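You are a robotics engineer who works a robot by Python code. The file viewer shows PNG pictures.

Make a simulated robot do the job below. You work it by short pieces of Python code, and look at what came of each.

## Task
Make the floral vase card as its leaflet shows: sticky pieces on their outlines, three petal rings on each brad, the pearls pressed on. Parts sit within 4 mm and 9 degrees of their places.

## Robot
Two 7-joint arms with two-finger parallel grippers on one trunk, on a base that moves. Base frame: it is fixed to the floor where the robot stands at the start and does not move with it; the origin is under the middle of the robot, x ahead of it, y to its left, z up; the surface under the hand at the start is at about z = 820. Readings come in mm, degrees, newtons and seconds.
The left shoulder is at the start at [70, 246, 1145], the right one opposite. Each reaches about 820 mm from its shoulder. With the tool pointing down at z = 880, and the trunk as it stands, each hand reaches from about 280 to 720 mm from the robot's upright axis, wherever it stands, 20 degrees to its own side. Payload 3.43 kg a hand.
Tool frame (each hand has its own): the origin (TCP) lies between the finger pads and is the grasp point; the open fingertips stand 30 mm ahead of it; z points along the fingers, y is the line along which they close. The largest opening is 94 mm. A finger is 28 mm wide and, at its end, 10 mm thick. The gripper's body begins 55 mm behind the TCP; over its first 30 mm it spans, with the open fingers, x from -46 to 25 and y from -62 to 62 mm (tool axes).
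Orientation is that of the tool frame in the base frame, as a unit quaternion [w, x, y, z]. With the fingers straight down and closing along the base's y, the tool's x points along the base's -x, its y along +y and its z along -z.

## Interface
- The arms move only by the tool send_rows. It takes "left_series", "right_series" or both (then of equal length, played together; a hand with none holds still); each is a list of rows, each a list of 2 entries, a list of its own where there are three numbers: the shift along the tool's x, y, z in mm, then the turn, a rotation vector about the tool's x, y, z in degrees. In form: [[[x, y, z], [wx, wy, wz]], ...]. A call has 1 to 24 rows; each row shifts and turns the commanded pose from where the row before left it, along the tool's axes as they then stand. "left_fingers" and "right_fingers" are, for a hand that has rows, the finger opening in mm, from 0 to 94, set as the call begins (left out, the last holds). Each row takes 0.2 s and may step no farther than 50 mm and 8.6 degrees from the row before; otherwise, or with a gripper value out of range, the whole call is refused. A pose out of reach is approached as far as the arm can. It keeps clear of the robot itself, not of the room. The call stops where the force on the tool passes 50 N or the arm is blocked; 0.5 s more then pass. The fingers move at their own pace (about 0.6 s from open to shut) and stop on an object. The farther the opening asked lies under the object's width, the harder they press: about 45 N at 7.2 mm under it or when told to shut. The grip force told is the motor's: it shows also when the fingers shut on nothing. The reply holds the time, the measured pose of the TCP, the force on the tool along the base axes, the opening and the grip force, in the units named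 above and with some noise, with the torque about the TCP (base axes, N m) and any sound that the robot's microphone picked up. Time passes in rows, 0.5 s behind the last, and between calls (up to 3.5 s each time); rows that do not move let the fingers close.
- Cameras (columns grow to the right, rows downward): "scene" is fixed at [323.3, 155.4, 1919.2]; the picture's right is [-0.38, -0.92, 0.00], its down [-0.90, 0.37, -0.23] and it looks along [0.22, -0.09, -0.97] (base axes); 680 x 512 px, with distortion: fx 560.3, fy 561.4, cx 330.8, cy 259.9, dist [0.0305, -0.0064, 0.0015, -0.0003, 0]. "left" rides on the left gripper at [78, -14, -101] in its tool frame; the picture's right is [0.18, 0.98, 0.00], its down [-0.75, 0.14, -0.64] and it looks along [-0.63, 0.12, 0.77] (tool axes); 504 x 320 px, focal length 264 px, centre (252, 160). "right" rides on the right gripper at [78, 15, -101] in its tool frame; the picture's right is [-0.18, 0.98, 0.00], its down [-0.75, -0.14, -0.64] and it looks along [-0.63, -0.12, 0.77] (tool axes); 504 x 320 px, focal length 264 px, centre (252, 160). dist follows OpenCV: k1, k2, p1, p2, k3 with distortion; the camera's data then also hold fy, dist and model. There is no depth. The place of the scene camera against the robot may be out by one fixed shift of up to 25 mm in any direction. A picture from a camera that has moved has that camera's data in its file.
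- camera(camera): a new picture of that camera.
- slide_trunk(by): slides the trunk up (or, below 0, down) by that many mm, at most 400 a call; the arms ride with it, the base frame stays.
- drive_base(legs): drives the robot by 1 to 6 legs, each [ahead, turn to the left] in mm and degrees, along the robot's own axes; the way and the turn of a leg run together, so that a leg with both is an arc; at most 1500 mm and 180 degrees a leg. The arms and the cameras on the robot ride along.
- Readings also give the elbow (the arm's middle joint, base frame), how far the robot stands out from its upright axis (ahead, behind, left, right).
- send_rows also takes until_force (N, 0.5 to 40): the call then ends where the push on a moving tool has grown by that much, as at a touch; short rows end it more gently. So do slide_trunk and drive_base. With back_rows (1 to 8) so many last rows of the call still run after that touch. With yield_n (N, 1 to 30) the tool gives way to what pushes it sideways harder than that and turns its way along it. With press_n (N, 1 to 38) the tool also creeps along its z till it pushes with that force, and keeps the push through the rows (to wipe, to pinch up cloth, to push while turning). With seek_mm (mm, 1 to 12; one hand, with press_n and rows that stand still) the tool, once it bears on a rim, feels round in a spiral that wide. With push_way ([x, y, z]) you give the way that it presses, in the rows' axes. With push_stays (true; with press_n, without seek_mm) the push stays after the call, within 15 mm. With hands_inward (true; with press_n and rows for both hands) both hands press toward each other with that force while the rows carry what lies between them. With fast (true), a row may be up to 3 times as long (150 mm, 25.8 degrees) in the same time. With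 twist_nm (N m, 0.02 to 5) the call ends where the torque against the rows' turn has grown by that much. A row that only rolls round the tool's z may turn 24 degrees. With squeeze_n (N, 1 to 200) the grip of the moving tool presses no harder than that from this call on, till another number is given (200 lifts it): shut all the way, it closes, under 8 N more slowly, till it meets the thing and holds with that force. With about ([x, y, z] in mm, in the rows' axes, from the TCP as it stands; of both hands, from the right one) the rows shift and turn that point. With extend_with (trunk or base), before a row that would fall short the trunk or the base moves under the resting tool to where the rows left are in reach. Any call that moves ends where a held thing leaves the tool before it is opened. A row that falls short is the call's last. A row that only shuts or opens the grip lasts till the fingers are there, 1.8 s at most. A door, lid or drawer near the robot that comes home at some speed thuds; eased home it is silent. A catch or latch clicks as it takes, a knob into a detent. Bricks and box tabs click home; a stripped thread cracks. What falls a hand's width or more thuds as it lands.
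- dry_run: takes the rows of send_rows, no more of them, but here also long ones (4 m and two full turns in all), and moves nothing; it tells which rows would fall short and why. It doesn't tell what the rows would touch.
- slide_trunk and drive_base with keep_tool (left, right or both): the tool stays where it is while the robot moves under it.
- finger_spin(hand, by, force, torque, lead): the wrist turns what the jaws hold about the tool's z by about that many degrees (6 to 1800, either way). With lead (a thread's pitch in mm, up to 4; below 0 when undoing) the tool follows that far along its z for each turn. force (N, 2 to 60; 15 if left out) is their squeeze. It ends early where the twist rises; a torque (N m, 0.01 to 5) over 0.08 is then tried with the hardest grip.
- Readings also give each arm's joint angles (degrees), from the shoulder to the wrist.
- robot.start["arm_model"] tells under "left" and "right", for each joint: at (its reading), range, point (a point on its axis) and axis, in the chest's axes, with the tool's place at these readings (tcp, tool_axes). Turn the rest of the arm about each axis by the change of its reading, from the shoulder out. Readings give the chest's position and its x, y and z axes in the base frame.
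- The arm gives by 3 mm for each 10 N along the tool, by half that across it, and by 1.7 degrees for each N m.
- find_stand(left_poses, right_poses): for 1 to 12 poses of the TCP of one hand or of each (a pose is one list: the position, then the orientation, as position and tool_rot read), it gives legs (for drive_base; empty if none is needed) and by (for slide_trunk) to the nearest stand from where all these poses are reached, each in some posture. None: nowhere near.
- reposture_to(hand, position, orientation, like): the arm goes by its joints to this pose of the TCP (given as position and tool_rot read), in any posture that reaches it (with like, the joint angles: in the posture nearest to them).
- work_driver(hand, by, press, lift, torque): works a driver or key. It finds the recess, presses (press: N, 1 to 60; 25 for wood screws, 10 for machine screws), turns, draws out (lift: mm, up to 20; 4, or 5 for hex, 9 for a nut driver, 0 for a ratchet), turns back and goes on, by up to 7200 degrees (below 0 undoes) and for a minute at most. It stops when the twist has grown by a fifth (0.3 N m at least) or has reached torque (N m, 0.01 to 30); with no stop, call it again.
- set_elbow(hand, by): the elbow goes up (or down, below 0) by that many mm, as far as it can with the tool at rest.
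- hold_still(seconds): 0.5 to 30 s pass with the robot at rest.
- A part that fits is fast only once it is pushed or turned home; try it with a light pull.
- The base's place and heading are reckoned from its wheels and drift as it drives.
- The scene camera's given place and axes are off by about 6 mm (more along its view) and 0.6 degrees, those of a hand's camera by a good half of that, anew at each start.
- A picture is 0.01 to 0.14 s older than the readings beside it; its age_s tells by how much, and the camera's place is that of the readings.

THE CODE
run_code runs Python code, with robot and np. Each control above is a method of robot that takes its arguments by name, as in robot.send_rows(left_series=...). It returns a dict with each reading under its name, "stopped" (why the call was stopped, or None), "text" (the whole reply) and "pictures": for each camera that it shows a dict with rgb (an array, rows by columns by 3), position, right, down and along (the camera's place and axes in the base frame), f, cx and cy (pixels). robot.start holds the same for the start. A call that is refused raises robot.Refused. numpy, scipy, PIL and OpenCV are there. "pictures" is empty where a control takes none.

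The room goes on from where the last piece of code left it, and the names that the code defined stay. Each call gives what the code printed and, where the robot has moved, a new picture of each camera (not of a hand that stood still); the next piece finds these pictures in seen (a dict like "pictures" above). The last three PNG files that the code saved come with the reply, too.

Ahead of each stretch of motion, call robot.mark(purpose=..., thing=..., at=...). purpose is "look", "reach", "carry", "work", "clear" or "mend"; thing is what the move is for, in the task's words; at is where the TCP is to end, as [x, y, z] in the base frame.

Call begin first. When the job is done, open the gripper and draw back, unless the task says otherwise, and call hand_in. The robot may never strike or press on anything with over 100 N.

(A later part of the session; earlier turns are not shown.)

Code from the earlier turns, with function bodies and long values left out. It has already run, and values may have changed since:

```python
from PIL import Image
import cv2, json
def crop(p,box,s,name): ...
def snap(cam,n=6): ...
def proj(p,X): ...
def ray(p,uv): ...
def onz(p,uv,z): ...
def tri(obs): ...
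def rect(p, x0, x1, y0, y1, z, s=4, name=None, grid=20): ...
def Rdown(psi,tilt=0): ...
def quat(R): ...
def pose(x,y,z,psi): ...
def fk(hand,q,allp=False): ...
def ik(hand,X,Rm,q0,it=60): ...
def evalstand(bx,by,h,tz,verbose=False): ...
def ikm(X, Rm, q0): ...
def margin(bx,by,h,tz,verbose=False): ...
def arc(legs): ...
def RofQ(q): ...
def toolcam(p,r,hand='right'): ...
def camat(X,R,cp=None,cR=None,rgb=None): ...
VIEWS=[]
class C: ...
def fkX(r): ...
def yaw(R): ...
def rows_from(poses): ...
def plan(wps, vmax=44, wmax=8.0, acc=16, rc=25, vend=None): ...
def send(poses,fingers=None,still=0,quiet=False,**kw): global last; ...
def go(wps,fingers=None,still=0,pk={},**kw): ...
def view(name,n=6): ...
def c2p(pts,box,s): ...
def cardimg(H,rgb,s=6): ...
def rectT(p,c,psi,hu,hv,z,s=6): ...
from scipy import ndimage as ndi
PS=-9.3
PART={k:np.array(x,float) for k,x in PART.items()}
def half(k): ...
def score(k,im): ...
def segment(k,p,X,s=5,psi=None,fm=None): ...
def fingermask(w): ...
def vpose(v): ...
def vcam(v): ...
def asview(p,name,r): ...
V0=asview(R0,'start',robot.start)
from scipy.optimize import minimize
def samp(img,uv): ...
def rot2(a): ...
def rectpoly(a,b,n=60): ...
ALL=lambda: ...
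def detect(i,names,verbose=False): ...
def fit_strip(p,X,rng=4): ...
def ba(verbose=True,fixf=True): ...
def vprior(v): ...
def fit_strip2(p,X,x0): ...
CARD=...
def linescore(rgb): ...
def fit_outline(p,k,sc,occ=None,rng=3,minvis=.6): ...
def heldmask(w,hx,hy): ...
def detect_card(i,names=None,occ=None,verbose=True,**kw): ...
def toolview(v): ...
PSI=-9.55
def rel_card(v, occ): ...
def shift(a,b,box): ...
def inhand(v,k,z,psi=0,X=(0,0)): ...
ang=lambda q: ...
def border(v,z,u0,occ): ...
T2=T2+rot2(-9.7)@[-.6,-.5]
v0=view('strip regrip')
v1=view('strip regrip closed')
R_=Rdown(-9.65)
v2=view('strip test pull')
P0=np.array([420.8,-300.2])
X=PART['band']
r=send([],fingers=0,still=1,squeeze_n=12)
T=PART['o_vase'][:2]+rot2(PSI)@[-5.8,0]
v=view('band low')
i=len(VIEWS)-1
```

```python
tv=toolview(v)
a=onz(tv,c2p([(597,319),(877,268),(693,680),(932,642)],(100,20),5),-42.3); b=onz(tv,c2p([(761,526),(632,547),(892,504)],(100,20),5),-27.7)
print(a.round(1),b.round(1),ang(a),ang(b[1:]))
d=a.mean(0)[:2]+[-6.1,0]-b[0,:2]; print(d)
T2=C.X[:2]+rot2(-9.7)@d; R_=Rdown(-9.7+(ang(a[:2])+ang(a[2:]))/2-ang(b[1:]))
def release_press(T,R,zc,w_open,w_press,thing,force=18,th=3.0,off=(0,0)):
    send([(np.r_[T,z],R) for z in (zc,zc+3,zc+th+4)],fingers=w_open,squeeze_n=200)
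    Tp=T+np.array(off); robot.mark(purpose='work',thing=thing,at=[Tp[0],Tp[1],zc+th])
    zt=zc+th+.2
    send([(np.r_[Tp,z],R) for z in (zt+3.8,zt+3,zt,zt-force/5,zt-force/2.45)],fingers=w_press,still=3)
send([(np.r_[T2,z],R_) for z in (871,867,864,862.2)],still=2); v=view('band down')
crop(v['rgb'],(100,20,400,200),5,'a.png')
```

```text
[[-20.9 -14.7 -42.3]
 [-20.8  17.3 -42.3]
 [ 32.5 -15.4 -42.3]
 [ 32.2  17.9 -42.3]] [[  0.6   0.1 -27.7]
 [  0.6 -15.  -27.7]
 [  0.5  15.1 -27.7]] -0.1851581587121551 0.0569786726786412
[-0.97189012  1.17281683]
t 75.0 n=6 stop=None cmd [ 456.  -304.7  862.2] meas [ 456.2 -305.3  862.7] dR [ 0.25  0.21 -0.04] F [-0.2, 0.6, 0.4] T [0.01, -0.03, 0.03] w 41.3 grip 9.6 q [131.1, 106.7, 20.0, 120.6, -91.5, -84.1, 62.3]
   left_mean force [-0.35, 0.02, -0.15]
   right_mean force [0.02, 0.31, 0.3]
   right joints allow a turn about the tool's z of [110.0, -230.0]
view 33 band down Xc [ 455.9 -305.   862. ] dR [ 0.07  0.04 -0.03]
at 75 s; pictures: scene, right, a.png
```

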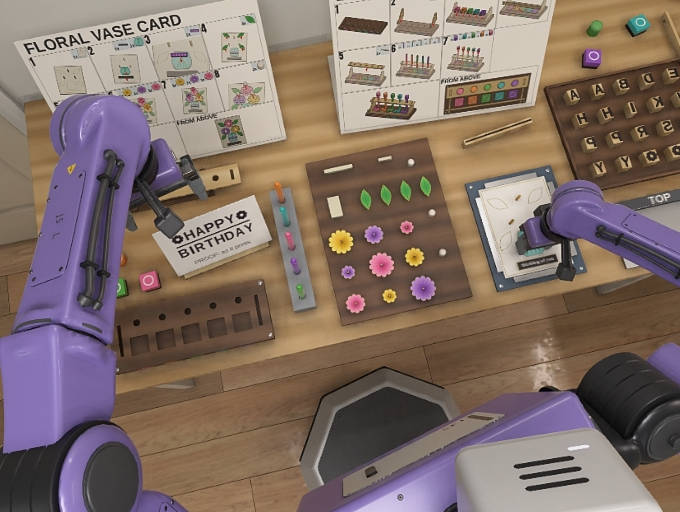

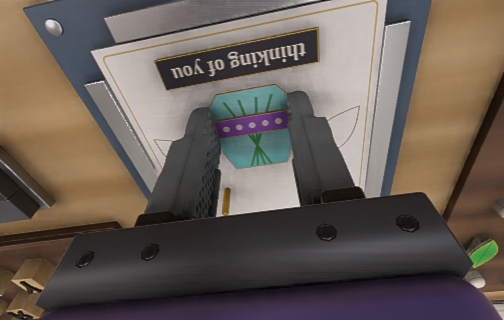

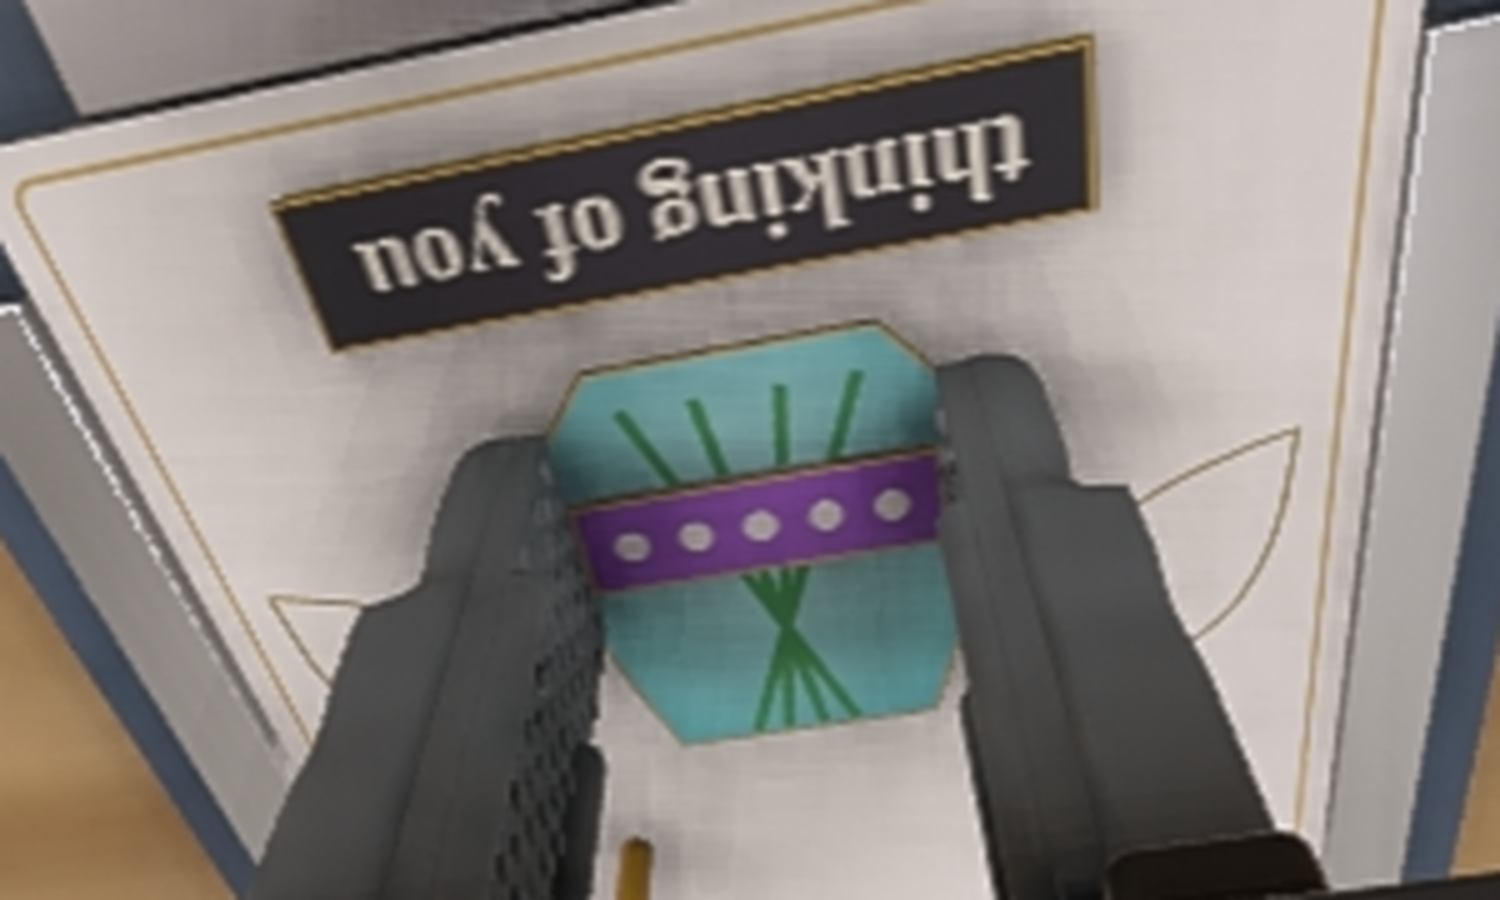

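```python
release_press(T2,R_,862.2,50,8,'band',off=(.4,0)); v=view('band pressed')
robot.mark(purpose='clear',thing='band',at=[465,-298,905])
go([(T2[0],T2[1],885,-9.65),(465,-298,905,-9.6)]); v=view('band done'); iv=len(VIEWS)-1
X=PART['leaf4']
robot.mark(purpose='reach',thing='leaf',at=[X[0],X[1],866])
go([(X[0]-15,X[1]-12,908,-9.6),(X[0],X[1],888,-9.6)],fingers=33); v=view('over leaf4'); i=len(VIEWS)-1
detect(i,['leaf4','leaf3','leaf2','leaf1','pearl2','kS'],True); pr=ba(False); print(PART['leaf4'],VIEWS[i]['X'])
crop(VIEWS[iv]['rgb'],(100,0,400,200),5,'a.png')
crop(v['rgb'],(100,20,400,200),5,'b.png')
im=rectT(vcam(v),PART['leaf4'],-9.7,28,16,PART['leaf4'][2],18)[0]; Image.fromarray(np.hstack([im,im[::-1,::-1]])).save('c.png')
```

```text
t 76.3 n=3 stop=None cmd [ 456.  -304.7  869.2] meas [ 456.1 -303.9  869.9] dR [0.25 0.21 0.08] F [-0.3, -0.3, -0.7] T [0.01, 0.0, -0.03] w 50.4 grip 0.0 q [130.1, 107.3, 22.2, 121.5, -90.6, -85.8, 62.7]
   right joints allow a turn about the tool's z of [110.0, -230.0]
t 78.3 n=8 stop=None cmd [ 456.4 -304.7  858.1] meas [ 456.1 -304.9  865.4] dR [-0.13 -0.22  0.08] F [-3.1, -1.7, 15.5] T [-0.07, 0.09, -0.01] w 8.7 grip 0.3 q [130.8, 106.0, 20.3, 120.6, -91.3, -83.7, 62.5]
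   left_mean force [0.04, 0.46, -0.13]
   right_mean force [-2.8, -2.53, 15.54]
   right joints allow a turn about the tool's z of [110.0, -230.0]
view 34 band pressed Xc [ 456.5 -305.2  865.7] dR [-0.1  -0.01 -0.  ]
t 79.7 n=4 stop=None cmd [ 465. -298.  905.] meas [ 464.1 -298.7  904.4] dR [ 0.11 -0.01 -0.04] F [0.1, 0.3, 0.1] T [0.03, -0.06, 0.01] w 8.7 grip 0.0 q [128.9, 107.0, 29.1, 124.5, -84.5, -92.6, 66.2]
   right joints allow a turn about the tool's z of [100.0, -240.0]
view 35 band done Xc [ 464.2 -298.7  904.8] dR [0.18 0.03 0.06]
t 81.8 n=8 stop=None cmd [ 649.5 -160.2  888. ] meas [ 650.3 -159.   889.3] dR [ 0.11 -0.01  0.08] F [0.6, -0.1, -0.4] T [-0.01, 0.02, -0.02] w 32.9 grip 0.0 q [105.8, 40.3, 38.9, 88.9, -57.4, -59.2, 65.6]
   right joints allow a turn about the tool's z of [180.0, -240.0]
view 36 over leaf4 Xc [ 649.5 -158.6  888.3] dR [0.16 0.02 0.11]
36 leaf4 [ 649.9 -159.4  838.2] [0.5 0.7] [np.float64(625.2), np.float64(-10.1), array([45.4, 21. ])]
36 leaf2 [664.2 -76.3 838.2] [0.6 1. ] [np.float64(636.2), np.float64(-9.1), array([46. , 21.2])]
36 leaf1 [671.3 -34.7 838.2] [0.6 1.1] [np.float64(640.5), np.float64(-9.1), array([45.8, 21.4])]
cal [ 0.78 -0.84  0.44  0.27  0.18  0.28 -0.1  -0.11  0.04] sd [0.41 0.35 0.52 0.1  0.09 0.08] scene [ 8.81 11.67  6.09  0.58 -0.31  0.15] odo [-2.88  0.85  0.09]
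rms {-1: 0.06, 0: 0.08, 1: 0.05, 2: 0.06, 3: 0.05, 4: 0.04, 6: 0.09, 7: 0.12, 8: 0.17, 14: 0.02, 15: 0.01, 29: 0.03, 36: 0.02, 's': 0.05, 'f': 0.52}
[ 649.46492861 -160.06744344  838.37047412] [ 649.64428991 -159.427062    888.44971728]
at 82 s; pictures: scene, right, a.png, b.png, c.png
```

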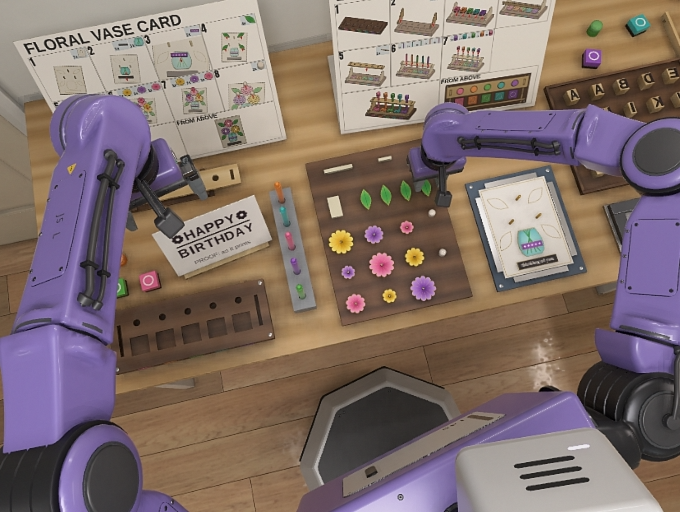

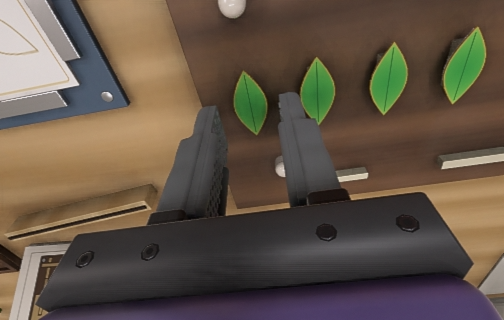

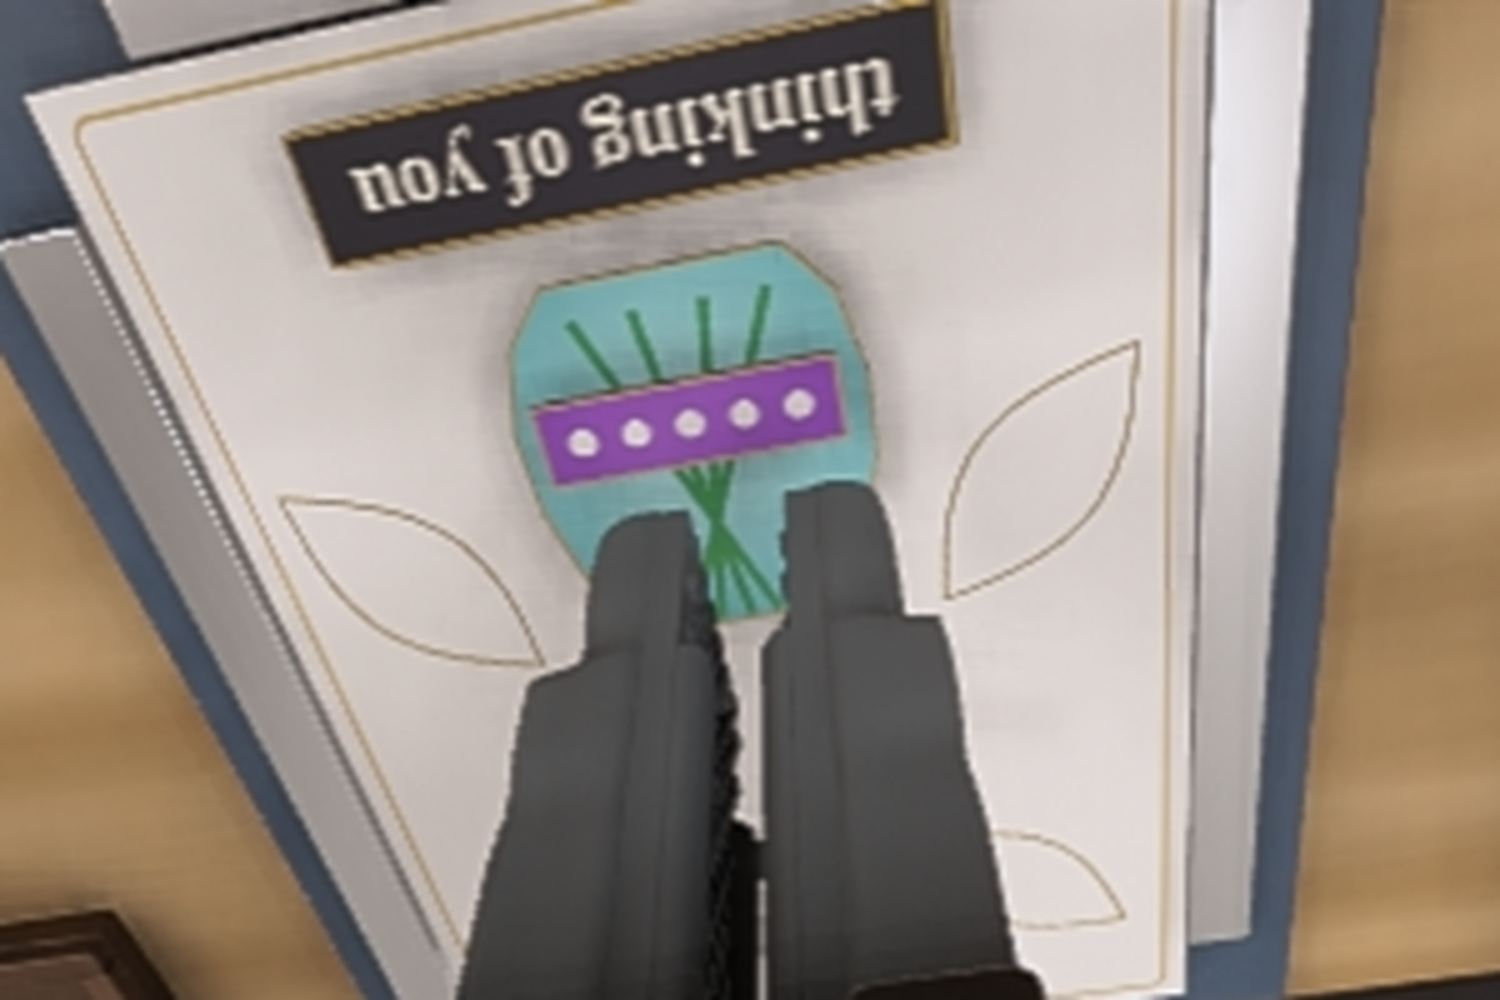

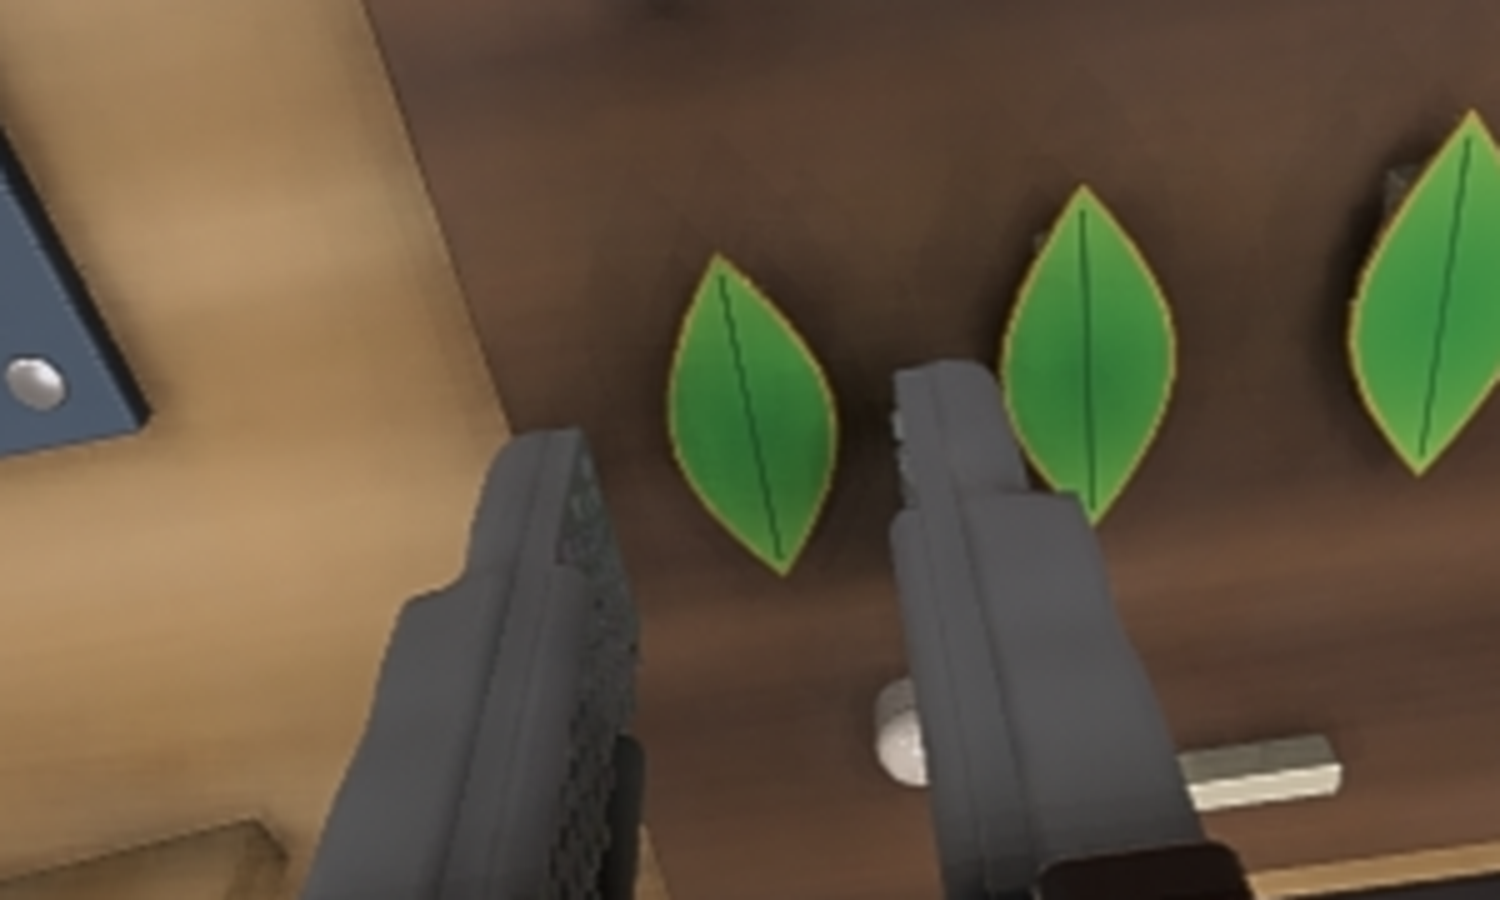

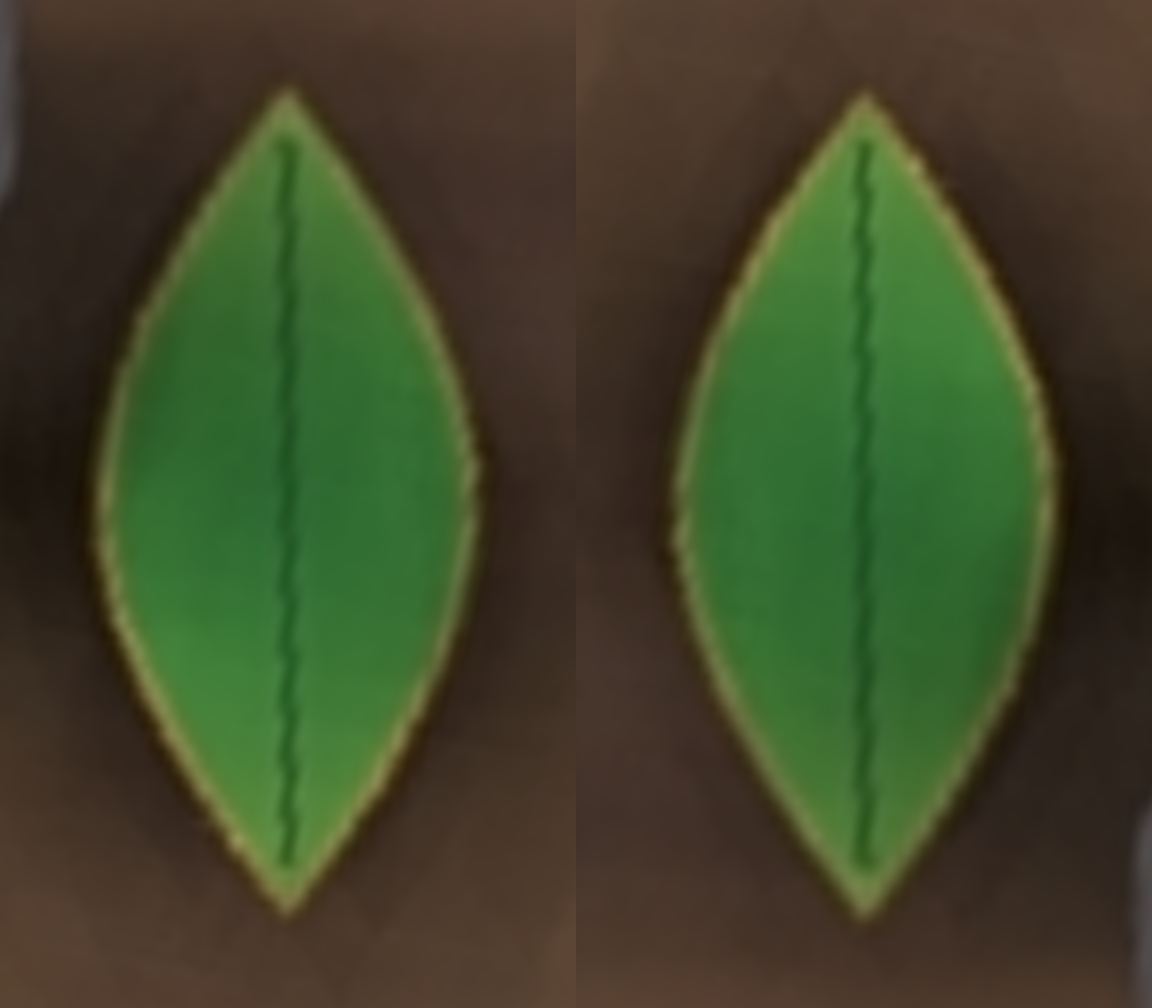

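```python
def T_(lst): 
    X,e=tri([(vcam(VIEWS[i]) if i>=0 else vcam(V0),c2p(uv,o,s)) for i,uv,o,s in lst]); return X.round(1),np.abs(e).max()
print('stopL outer',T_([(28,(1303,165),(100,20),5),(6,(1231,193),(80,0),4.5),(23,(1281,15),(60,0),3.6),(25,(1237,287),(60,10),3.6),(-1,(993,278),(145,35),8)]))
print('stopR outer',T_([(28,(128,383),(100,20),5),(6,(342,362),(80,0),4.5),(23,(58,258),(60,0),3.6),(25,(204,461),(60,10),3.6),(-1,(168,295),(145,35),8)]))
print('card R',T_([(28,(165,265),(100,20),5),(6,(371,266),(80,0),4.5),(23,(79,123),(60,0),3.6),(25,(230,366),(60,10),3.6),(-1,(214,212),(145,35),8)]))
print('card L',T_([(28,(1215,56),(100,20),5),(6,(1165,112),(80,0),4.5),(25,(1165,199),(60,10),3.6),(-1,(936,200),(145,35),8)]))
print('bradR tip',T_([(6,(720,750),(80,0),4.5),(17,(630,864),(100,20),5),(32,(637,890),(100,20),5),(-1,(486,735),(145,35),8)]))
print('bradR base',T_([(6,(722,690),(80,0),4.5),(17,(640,755),(100,20),5),(32,(644,785),(100,20),5),(-1,(497,684),(145,35),8)]))
crop(VIEWS[23]['rgb'],(70,50,150,140),12,'a.png')
crop(VIEWS[17]['rgb'],(205,160,255,205),20,'b.png')
```

```text
stopL outer (array([ 433.1, -218. ,  827.5]), np.float64(1.1))
stopR outer (array([ 405.3, -381. ,  828.2]), np.float64(1.0))
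card R (array([ 392.3, -366.4,  826.6]), np.float64(1.2))
card L (array([ 415.6, -227.1,  827.7]), np.float64(1.0))
bradR tip (array([ 501.5, -340.9,  853.5]), np.float64(0.4))
bradR base (array([ 501.5, -341.1,  832.4]), np.float64(0.5))
at 82 s; pictures: a.png, b.png
```

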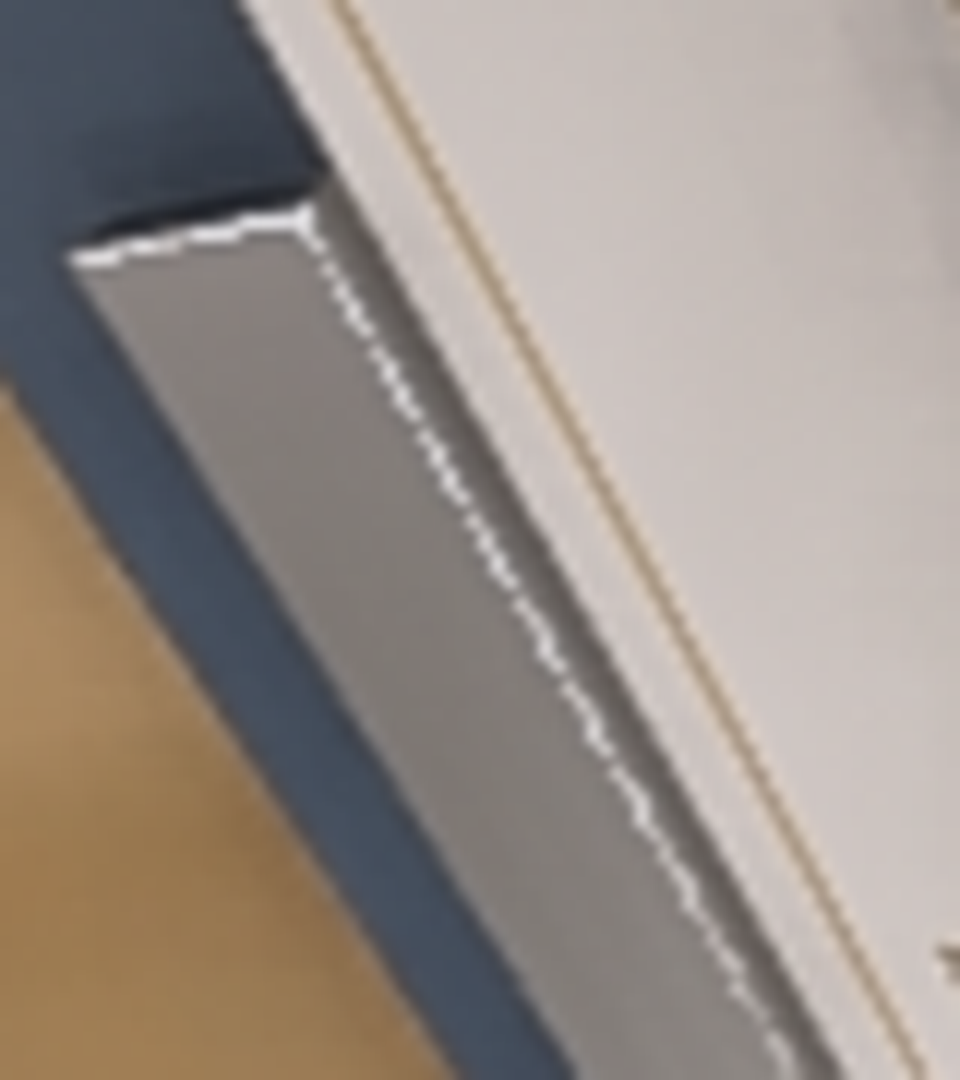

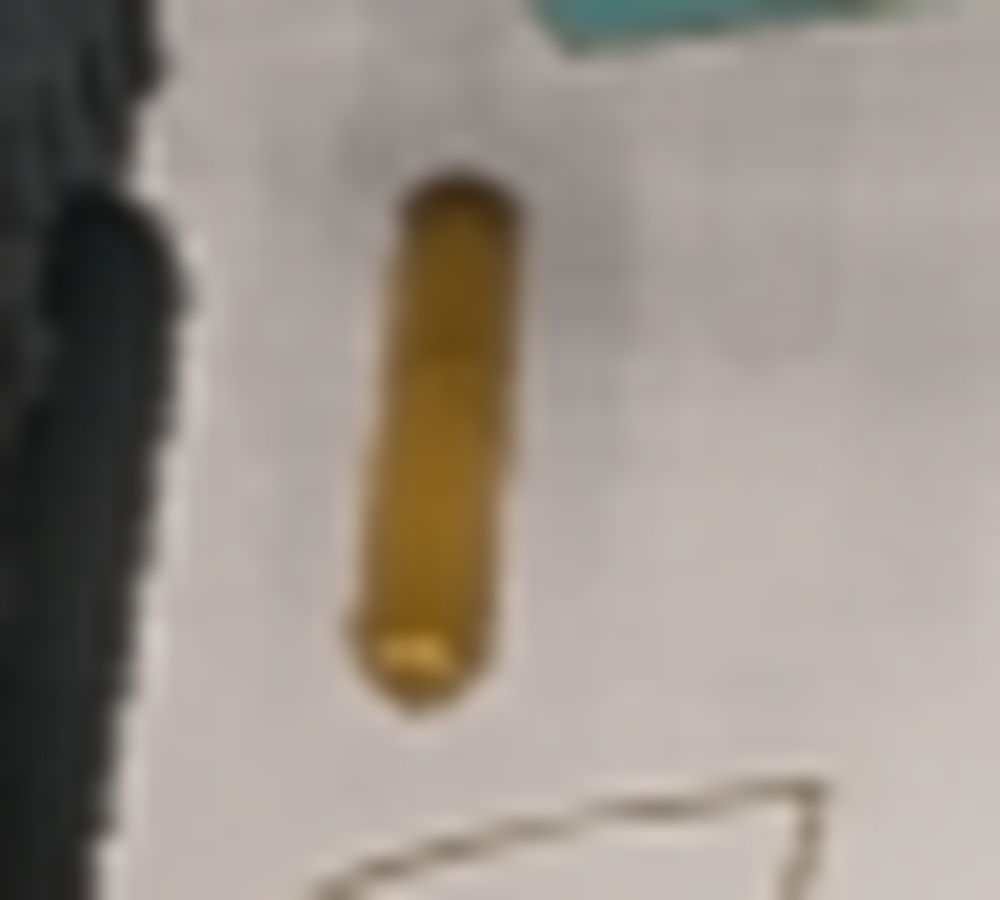

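```python
def rel(v,k,zhand=None):
    # part k in the hand's frame (u ahead, v left), from this view
    zh=(C.X[2]+.3) if zhand is None else zhand; psi=yaw(C.R)
    q=rot2(-psi)@(PART[k][:2]-C.X[:2])
    o=segment(k,toolview(v),np.r_[q,PART[k][2]-zh],psi=PS-psi)
    return o
def pick_leaf(k,du=0):
    o=rel(VIEWS[-1],k); print('rel',o['c'].round(2),round(o['ang'],1))
    psi=yaw(C.R); T=C.X[:2]+rot2(psi)@(o['c'][:2]-[du,0])
    go([(T[0],T[1],866.1,psi)],pk=dict(acc=7),quiet=True); v=view('at '+k)
    r=send([],fingers=0,still=1,squeeze_n=12); v=view(k+' held')
    assert 18<r['right_gripper_width']<23
def carry_leaf(ok,psi,du=0,zh=876):
    T=PART[ok][:2]-rot2(psi)@[du,0]
    robot.mark(purpose='carry',thing='leaf',at=[T[0],T[1],860])
    d=(C.X[:2]-T); d=d/np.linalg.norm(d)
    go([(C.X[0],C.X[1],906,yaw(C.R)),(T[0]+4*d[0],T[1]+4*d[1],906,psi),(T[0],T[1],zh,psi)],pk=dict(rc=16)); return view('low '+ok)
pick_leaf('leaf4'); v=carry_leaf('o_UR',-64.8)
crop(VIEWS[-2]['rgb'],(100,20,400,200),5,'a.png')
crop(v['rgb'],(0,0,504,220),3,'b.png')
```

```text
rel [ -0.14  -0.71 -49.93] -0.6
view 37 at leaf4 Xc [ 649.  -160.5  867.2] dR [ 0.18  0.1  -0.05]
t 84.2 n=1 stop=None cmd [ 649.2 -160.8  866.1] meas [ 649.5 -161.9  866.9] dR [ 0.23 -0.02 -0.04] F [-0.2, 0.1, 0.9] T [0.04, 0.0, 0.03] w 20.0 grip 9.7 q [102.1, 39.8, 39.8, 86.7, -59.3, -57.2, 64.8]
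   left_mean force [-0.13, 0.05, 0.2]
   right_mean force [-0.08, 0.24, 0.15]
   right joints allow a turn about the tool's z of [180.0, -240.0]
view 38 leaf4 held Xc [ 648.8 -160.2  866.7] dR [ 0.22  0.09 -0.06]
t 87.0 n=11 stop=None cmd [ 546.9 -361.8  876. ] meas [ 547.8 -363.9  876.4] dR [ 0.23 -0.28  0.12] F [1.1, -0.5, 0.0] T [0.02, 0.01, 0.0] w 20.0 grip 9.1 q [128.7, 75.6, 14.8, 99.1, -69.4, -60.2, 100.0]
   right joints allow a turn about the tool's z of [170.0, -270.0]
view 39 low o_UR Xc [ 547.1 -361.3  875.1] dR [ 0.17 -0.29  0.13]
at 87 s; pictures: scene, right, a.png, b.png
```

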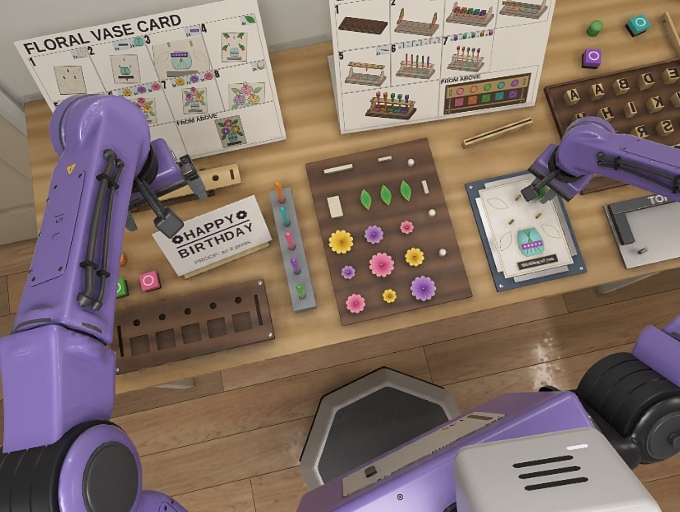

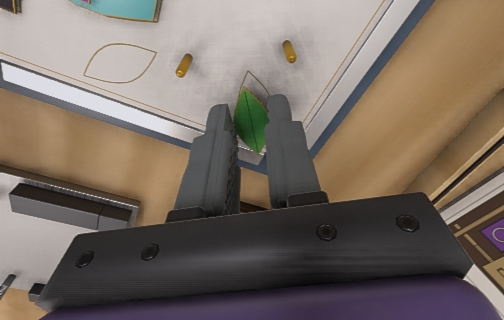

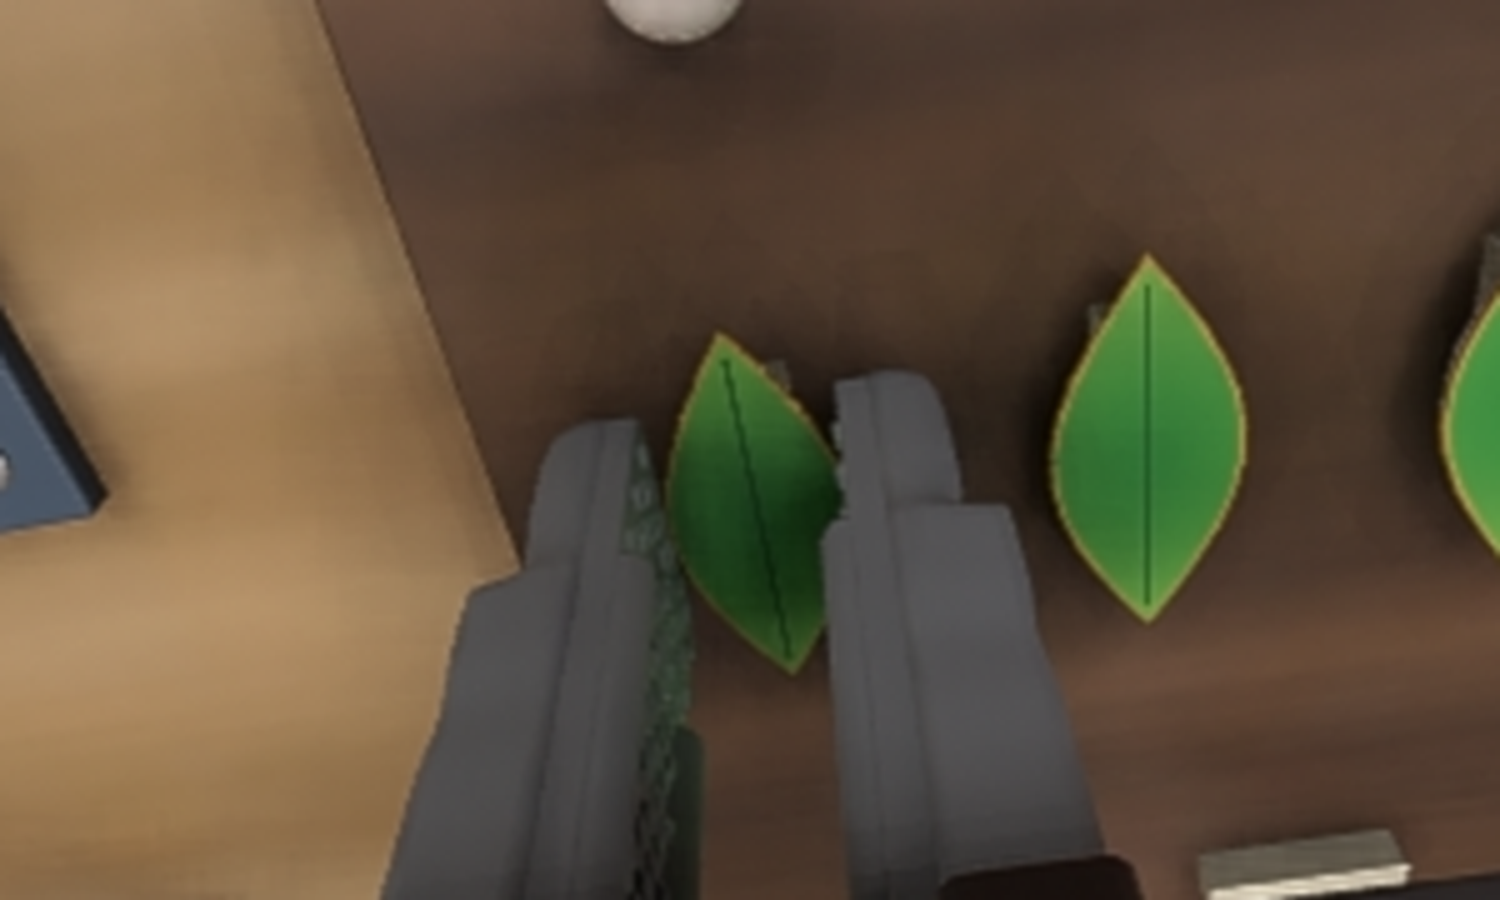

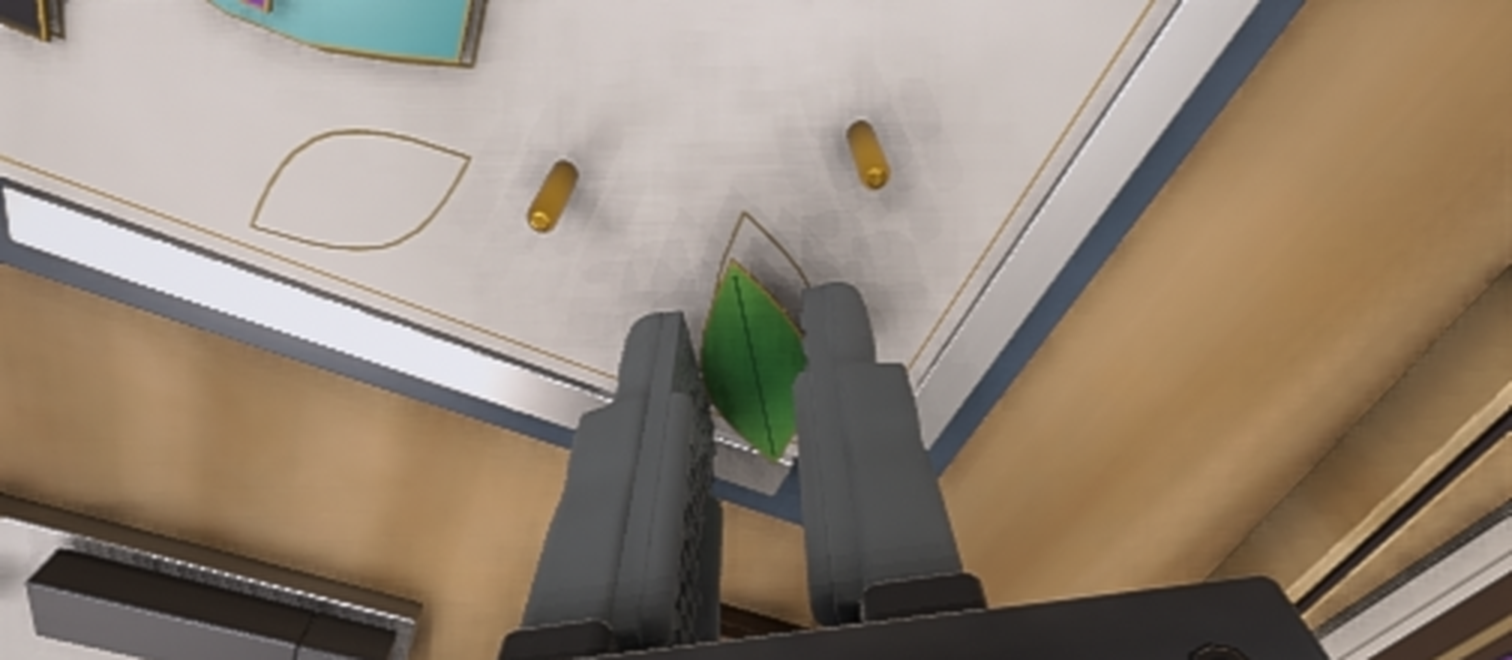

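```python
def lens(a=22,b=10.3,n=50):
    R=(a*a+b*b)/(2*b); t=np.linspace(-1,1,n)*np.arcsin(a/R)*.985
    return np.r_[np.c_[R*np.sin(t),R*np.cos(t)-(R-b)],np.c_[R*np.sin(t),-(R*np.cos(t)-(R-b))]]
for k in ('o_UL','o_UR','o_LL','o_LR'): CARD[k]=CARD[k][:3]+(lens(),)
def held_leaf(v,du=0,z=-28.0):
    im,P,ok=rectT(toolview(v),(du,0),0,30,14,z,10); f=im.astype(float)
    g=(f[...,1]-np.maximum(f[...,0],f[...,2]))/(f[...,1]+10); m=ndi.binary_opening(g>.12,iterations=2)
    lab,n=ndi.label(m); m=ndi.binary_fill_holes(lab==lab[300,140]); Q=P[m]
    u0,u1=Q[:,0].min(),Q[:,0].max()
    a=Q[Q[:,0]<u0+4].mean(0); b=Q[Q[:,0]>u1-4].mean(0)
    return (a+b)[:2]/2,np.degrees(np.arctan2(b[1]-a[1],b[0]-a[0])),u1-u0,m,P
def card_rel(v,names,occ,zh=None,minvis=.2):
    # offsets of outlines, as seen from the commanded pose
    X=C.X.copy(); X[2]=X[2]+.2 if zh is None else zh
    p=camat(X,C.R,rgb=v['rgb']); sc=linescore(v['rgb']); out={}
    for k in names:
        u,w,a,m=CARD[k]; Xk=PART[k]
        uvs=lambda x,mm: proj(p,np.c_[mm@rot2(x[2]).T+x[:2],np.full(len(mm),Xk[2])])
        x0=np.array([Xk[0],Xk[1],OANG[k]]); uv=uvs(x0,m); ui=np.clip(np.round(uv).astype(int),0,[503,319])
        ok=(uv[:,0]>3)&(uv[:,0]<500)&(uv[:,1]>3)&~ndi.binary_dilation(occ,iterations=2)[ui[:,1],ui[:,0]]
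        if ok.mean()<minvis: continue
        full=ok.mean()>.7
        cost=lambda x:-samp(sc,uvs(x,m[ok])).mean()+(0 if full else 5*(x[2]-OANG[k])**2)
        best=min((cost(x0+[a_,b_,0]),a_,b_) for a_ in np.arange(-3,3.1,.5) for b_ in np.arange(-3,3.1,.5)); x1=x0+[best[1],best[2],0]
        o=minimize(cost,x1,method='Nelder-Mead',options=dict(initial_simplex=np.r_[x1[None],x1+.25*np.eye(3)],xatol=.005,fatol=.001))
        out[k]=o.x-x0; print(k,'offset',np.round(o.x-x0,2),'score',round(-o.fun,1),'vis',round(ok.mean(),2))
    return out
OANG=dict(o_UL=45.4,o_UR=-64.6,o_LL=130.5,o_LR=-149.6)
def leafocc(v,m,P):
    occ=fingermask(v['w']).astype(np.uint8); uv=proj(toolview(v),P[m]); cv2.fillConvexPoly(occ,cv2.convexHull(np.round(uv).astype(np.int32)),1)
    return ndi.binary_dilation(occ>0,iterations=2)
c,a,L,m,P=held_leaf(v); print(c,a,L)
o=card_rel(v,['o_UR','o_LR'],leafocc(v,m,P),minvis=.1)
```

```text
[0.10893811 0.07903937] -0.15791104530852026 42.5
o_UR offset [ 2.26  0.75 -0.02] score 21.3 vis 0.32
o_LR offset [ 1.5   1.11 -0.19] score 23.0 vis 1.0
at 87 s; pictures: none, as the robot has not moved
```

```python
def set_leaf(off,c,a,du=0):
    psi=yaw(C.R); T=C.X[:2]+np.array(off)-rot2(psi)@(c-[du,0]); R=Rdown(psi-a)
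    z0=C.X[2]
    r=send([(np.r_[T,z],R) for z in (z0-4,z0-9,863.5,861.3,859.9)],still=2)
    return T,R,r
T2,R_,r=set_leaf([2.1,.8],c,a); v=view('leaf UR down')
release_press(T2,R_,859.9,26,3,'leaf',th=2.3); v=view('leaf UR pressed')
crop(VIEWS[-2]['rgb'],(150,40,350,180),6,'a.png')
crop(v['rgb'],(150,40,350,180),6,'b.png')
```

```text
t 88.4 n=7 stop=None cmd [ 548.9 -361.   859.9] meas [ 549.2 -361.5  860.6] dR [ 0.17 -0.38 -0.04] F [0.0, -0.3, -0.2] T [-0.04, 0.02, 0.01] w 20.0 grip 8.7 q [123.3, 72.4, 16.4, 97.1, -68.7, -55.4, 98.4]
   left_mean force [-0.03, 0.49, 0.38]
   right_mean force [0.08, -0.32, -0.21]
   right joints allow a turn about the tool's z of [170.0, -270.0]
view 40 leaf UR down Xc [ 548.7 -361.3  860.9] dR [ 0.22 -0.32 -0.06]
t 89.7 n=3 stop=None cmd [ 548.9 -361.   866.2] meas [ 548.4 -361.6  866. ] dR [ 0.17 -0.38 -0.04] F [0.8, -0.2, 0.1] T [0.02, 0.0, -0.01] w 26.1 grip 0.1 q [125.4, 73.3, 15.5, 98.0, -68.9, -56.9, 99.0]
   right joints allow a turn about the tool's z of [170.0, -270.0]
t 91.7 n=8 stop=None cmd [ 548.9 -361.   855.1] meas [ 548.1 -362.2  861.5] dR [ 0.04 -0.16 -0.04] F [-3.0, -2.5, 14.9] T [-0.09, 0.06, -0.01] w 2.5 grip 0.2 q [123.0, 71.6, 16.3, 96.7, -68.0, -55.3, 98.1]
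   left_mean force [-0.13, -0.11, 0.06]
   right_mean force [-2.61, -2.28, 14.7]
   right joints allow a turn about the tool's z of [170.0, -270.0]
view 41 leaf UR pressed Xc [ 548.9 -362.3  860.8] dR [-0.01 -0.21  0.07]
at 92 s; pictures: scene, right, a.png, b.png
```

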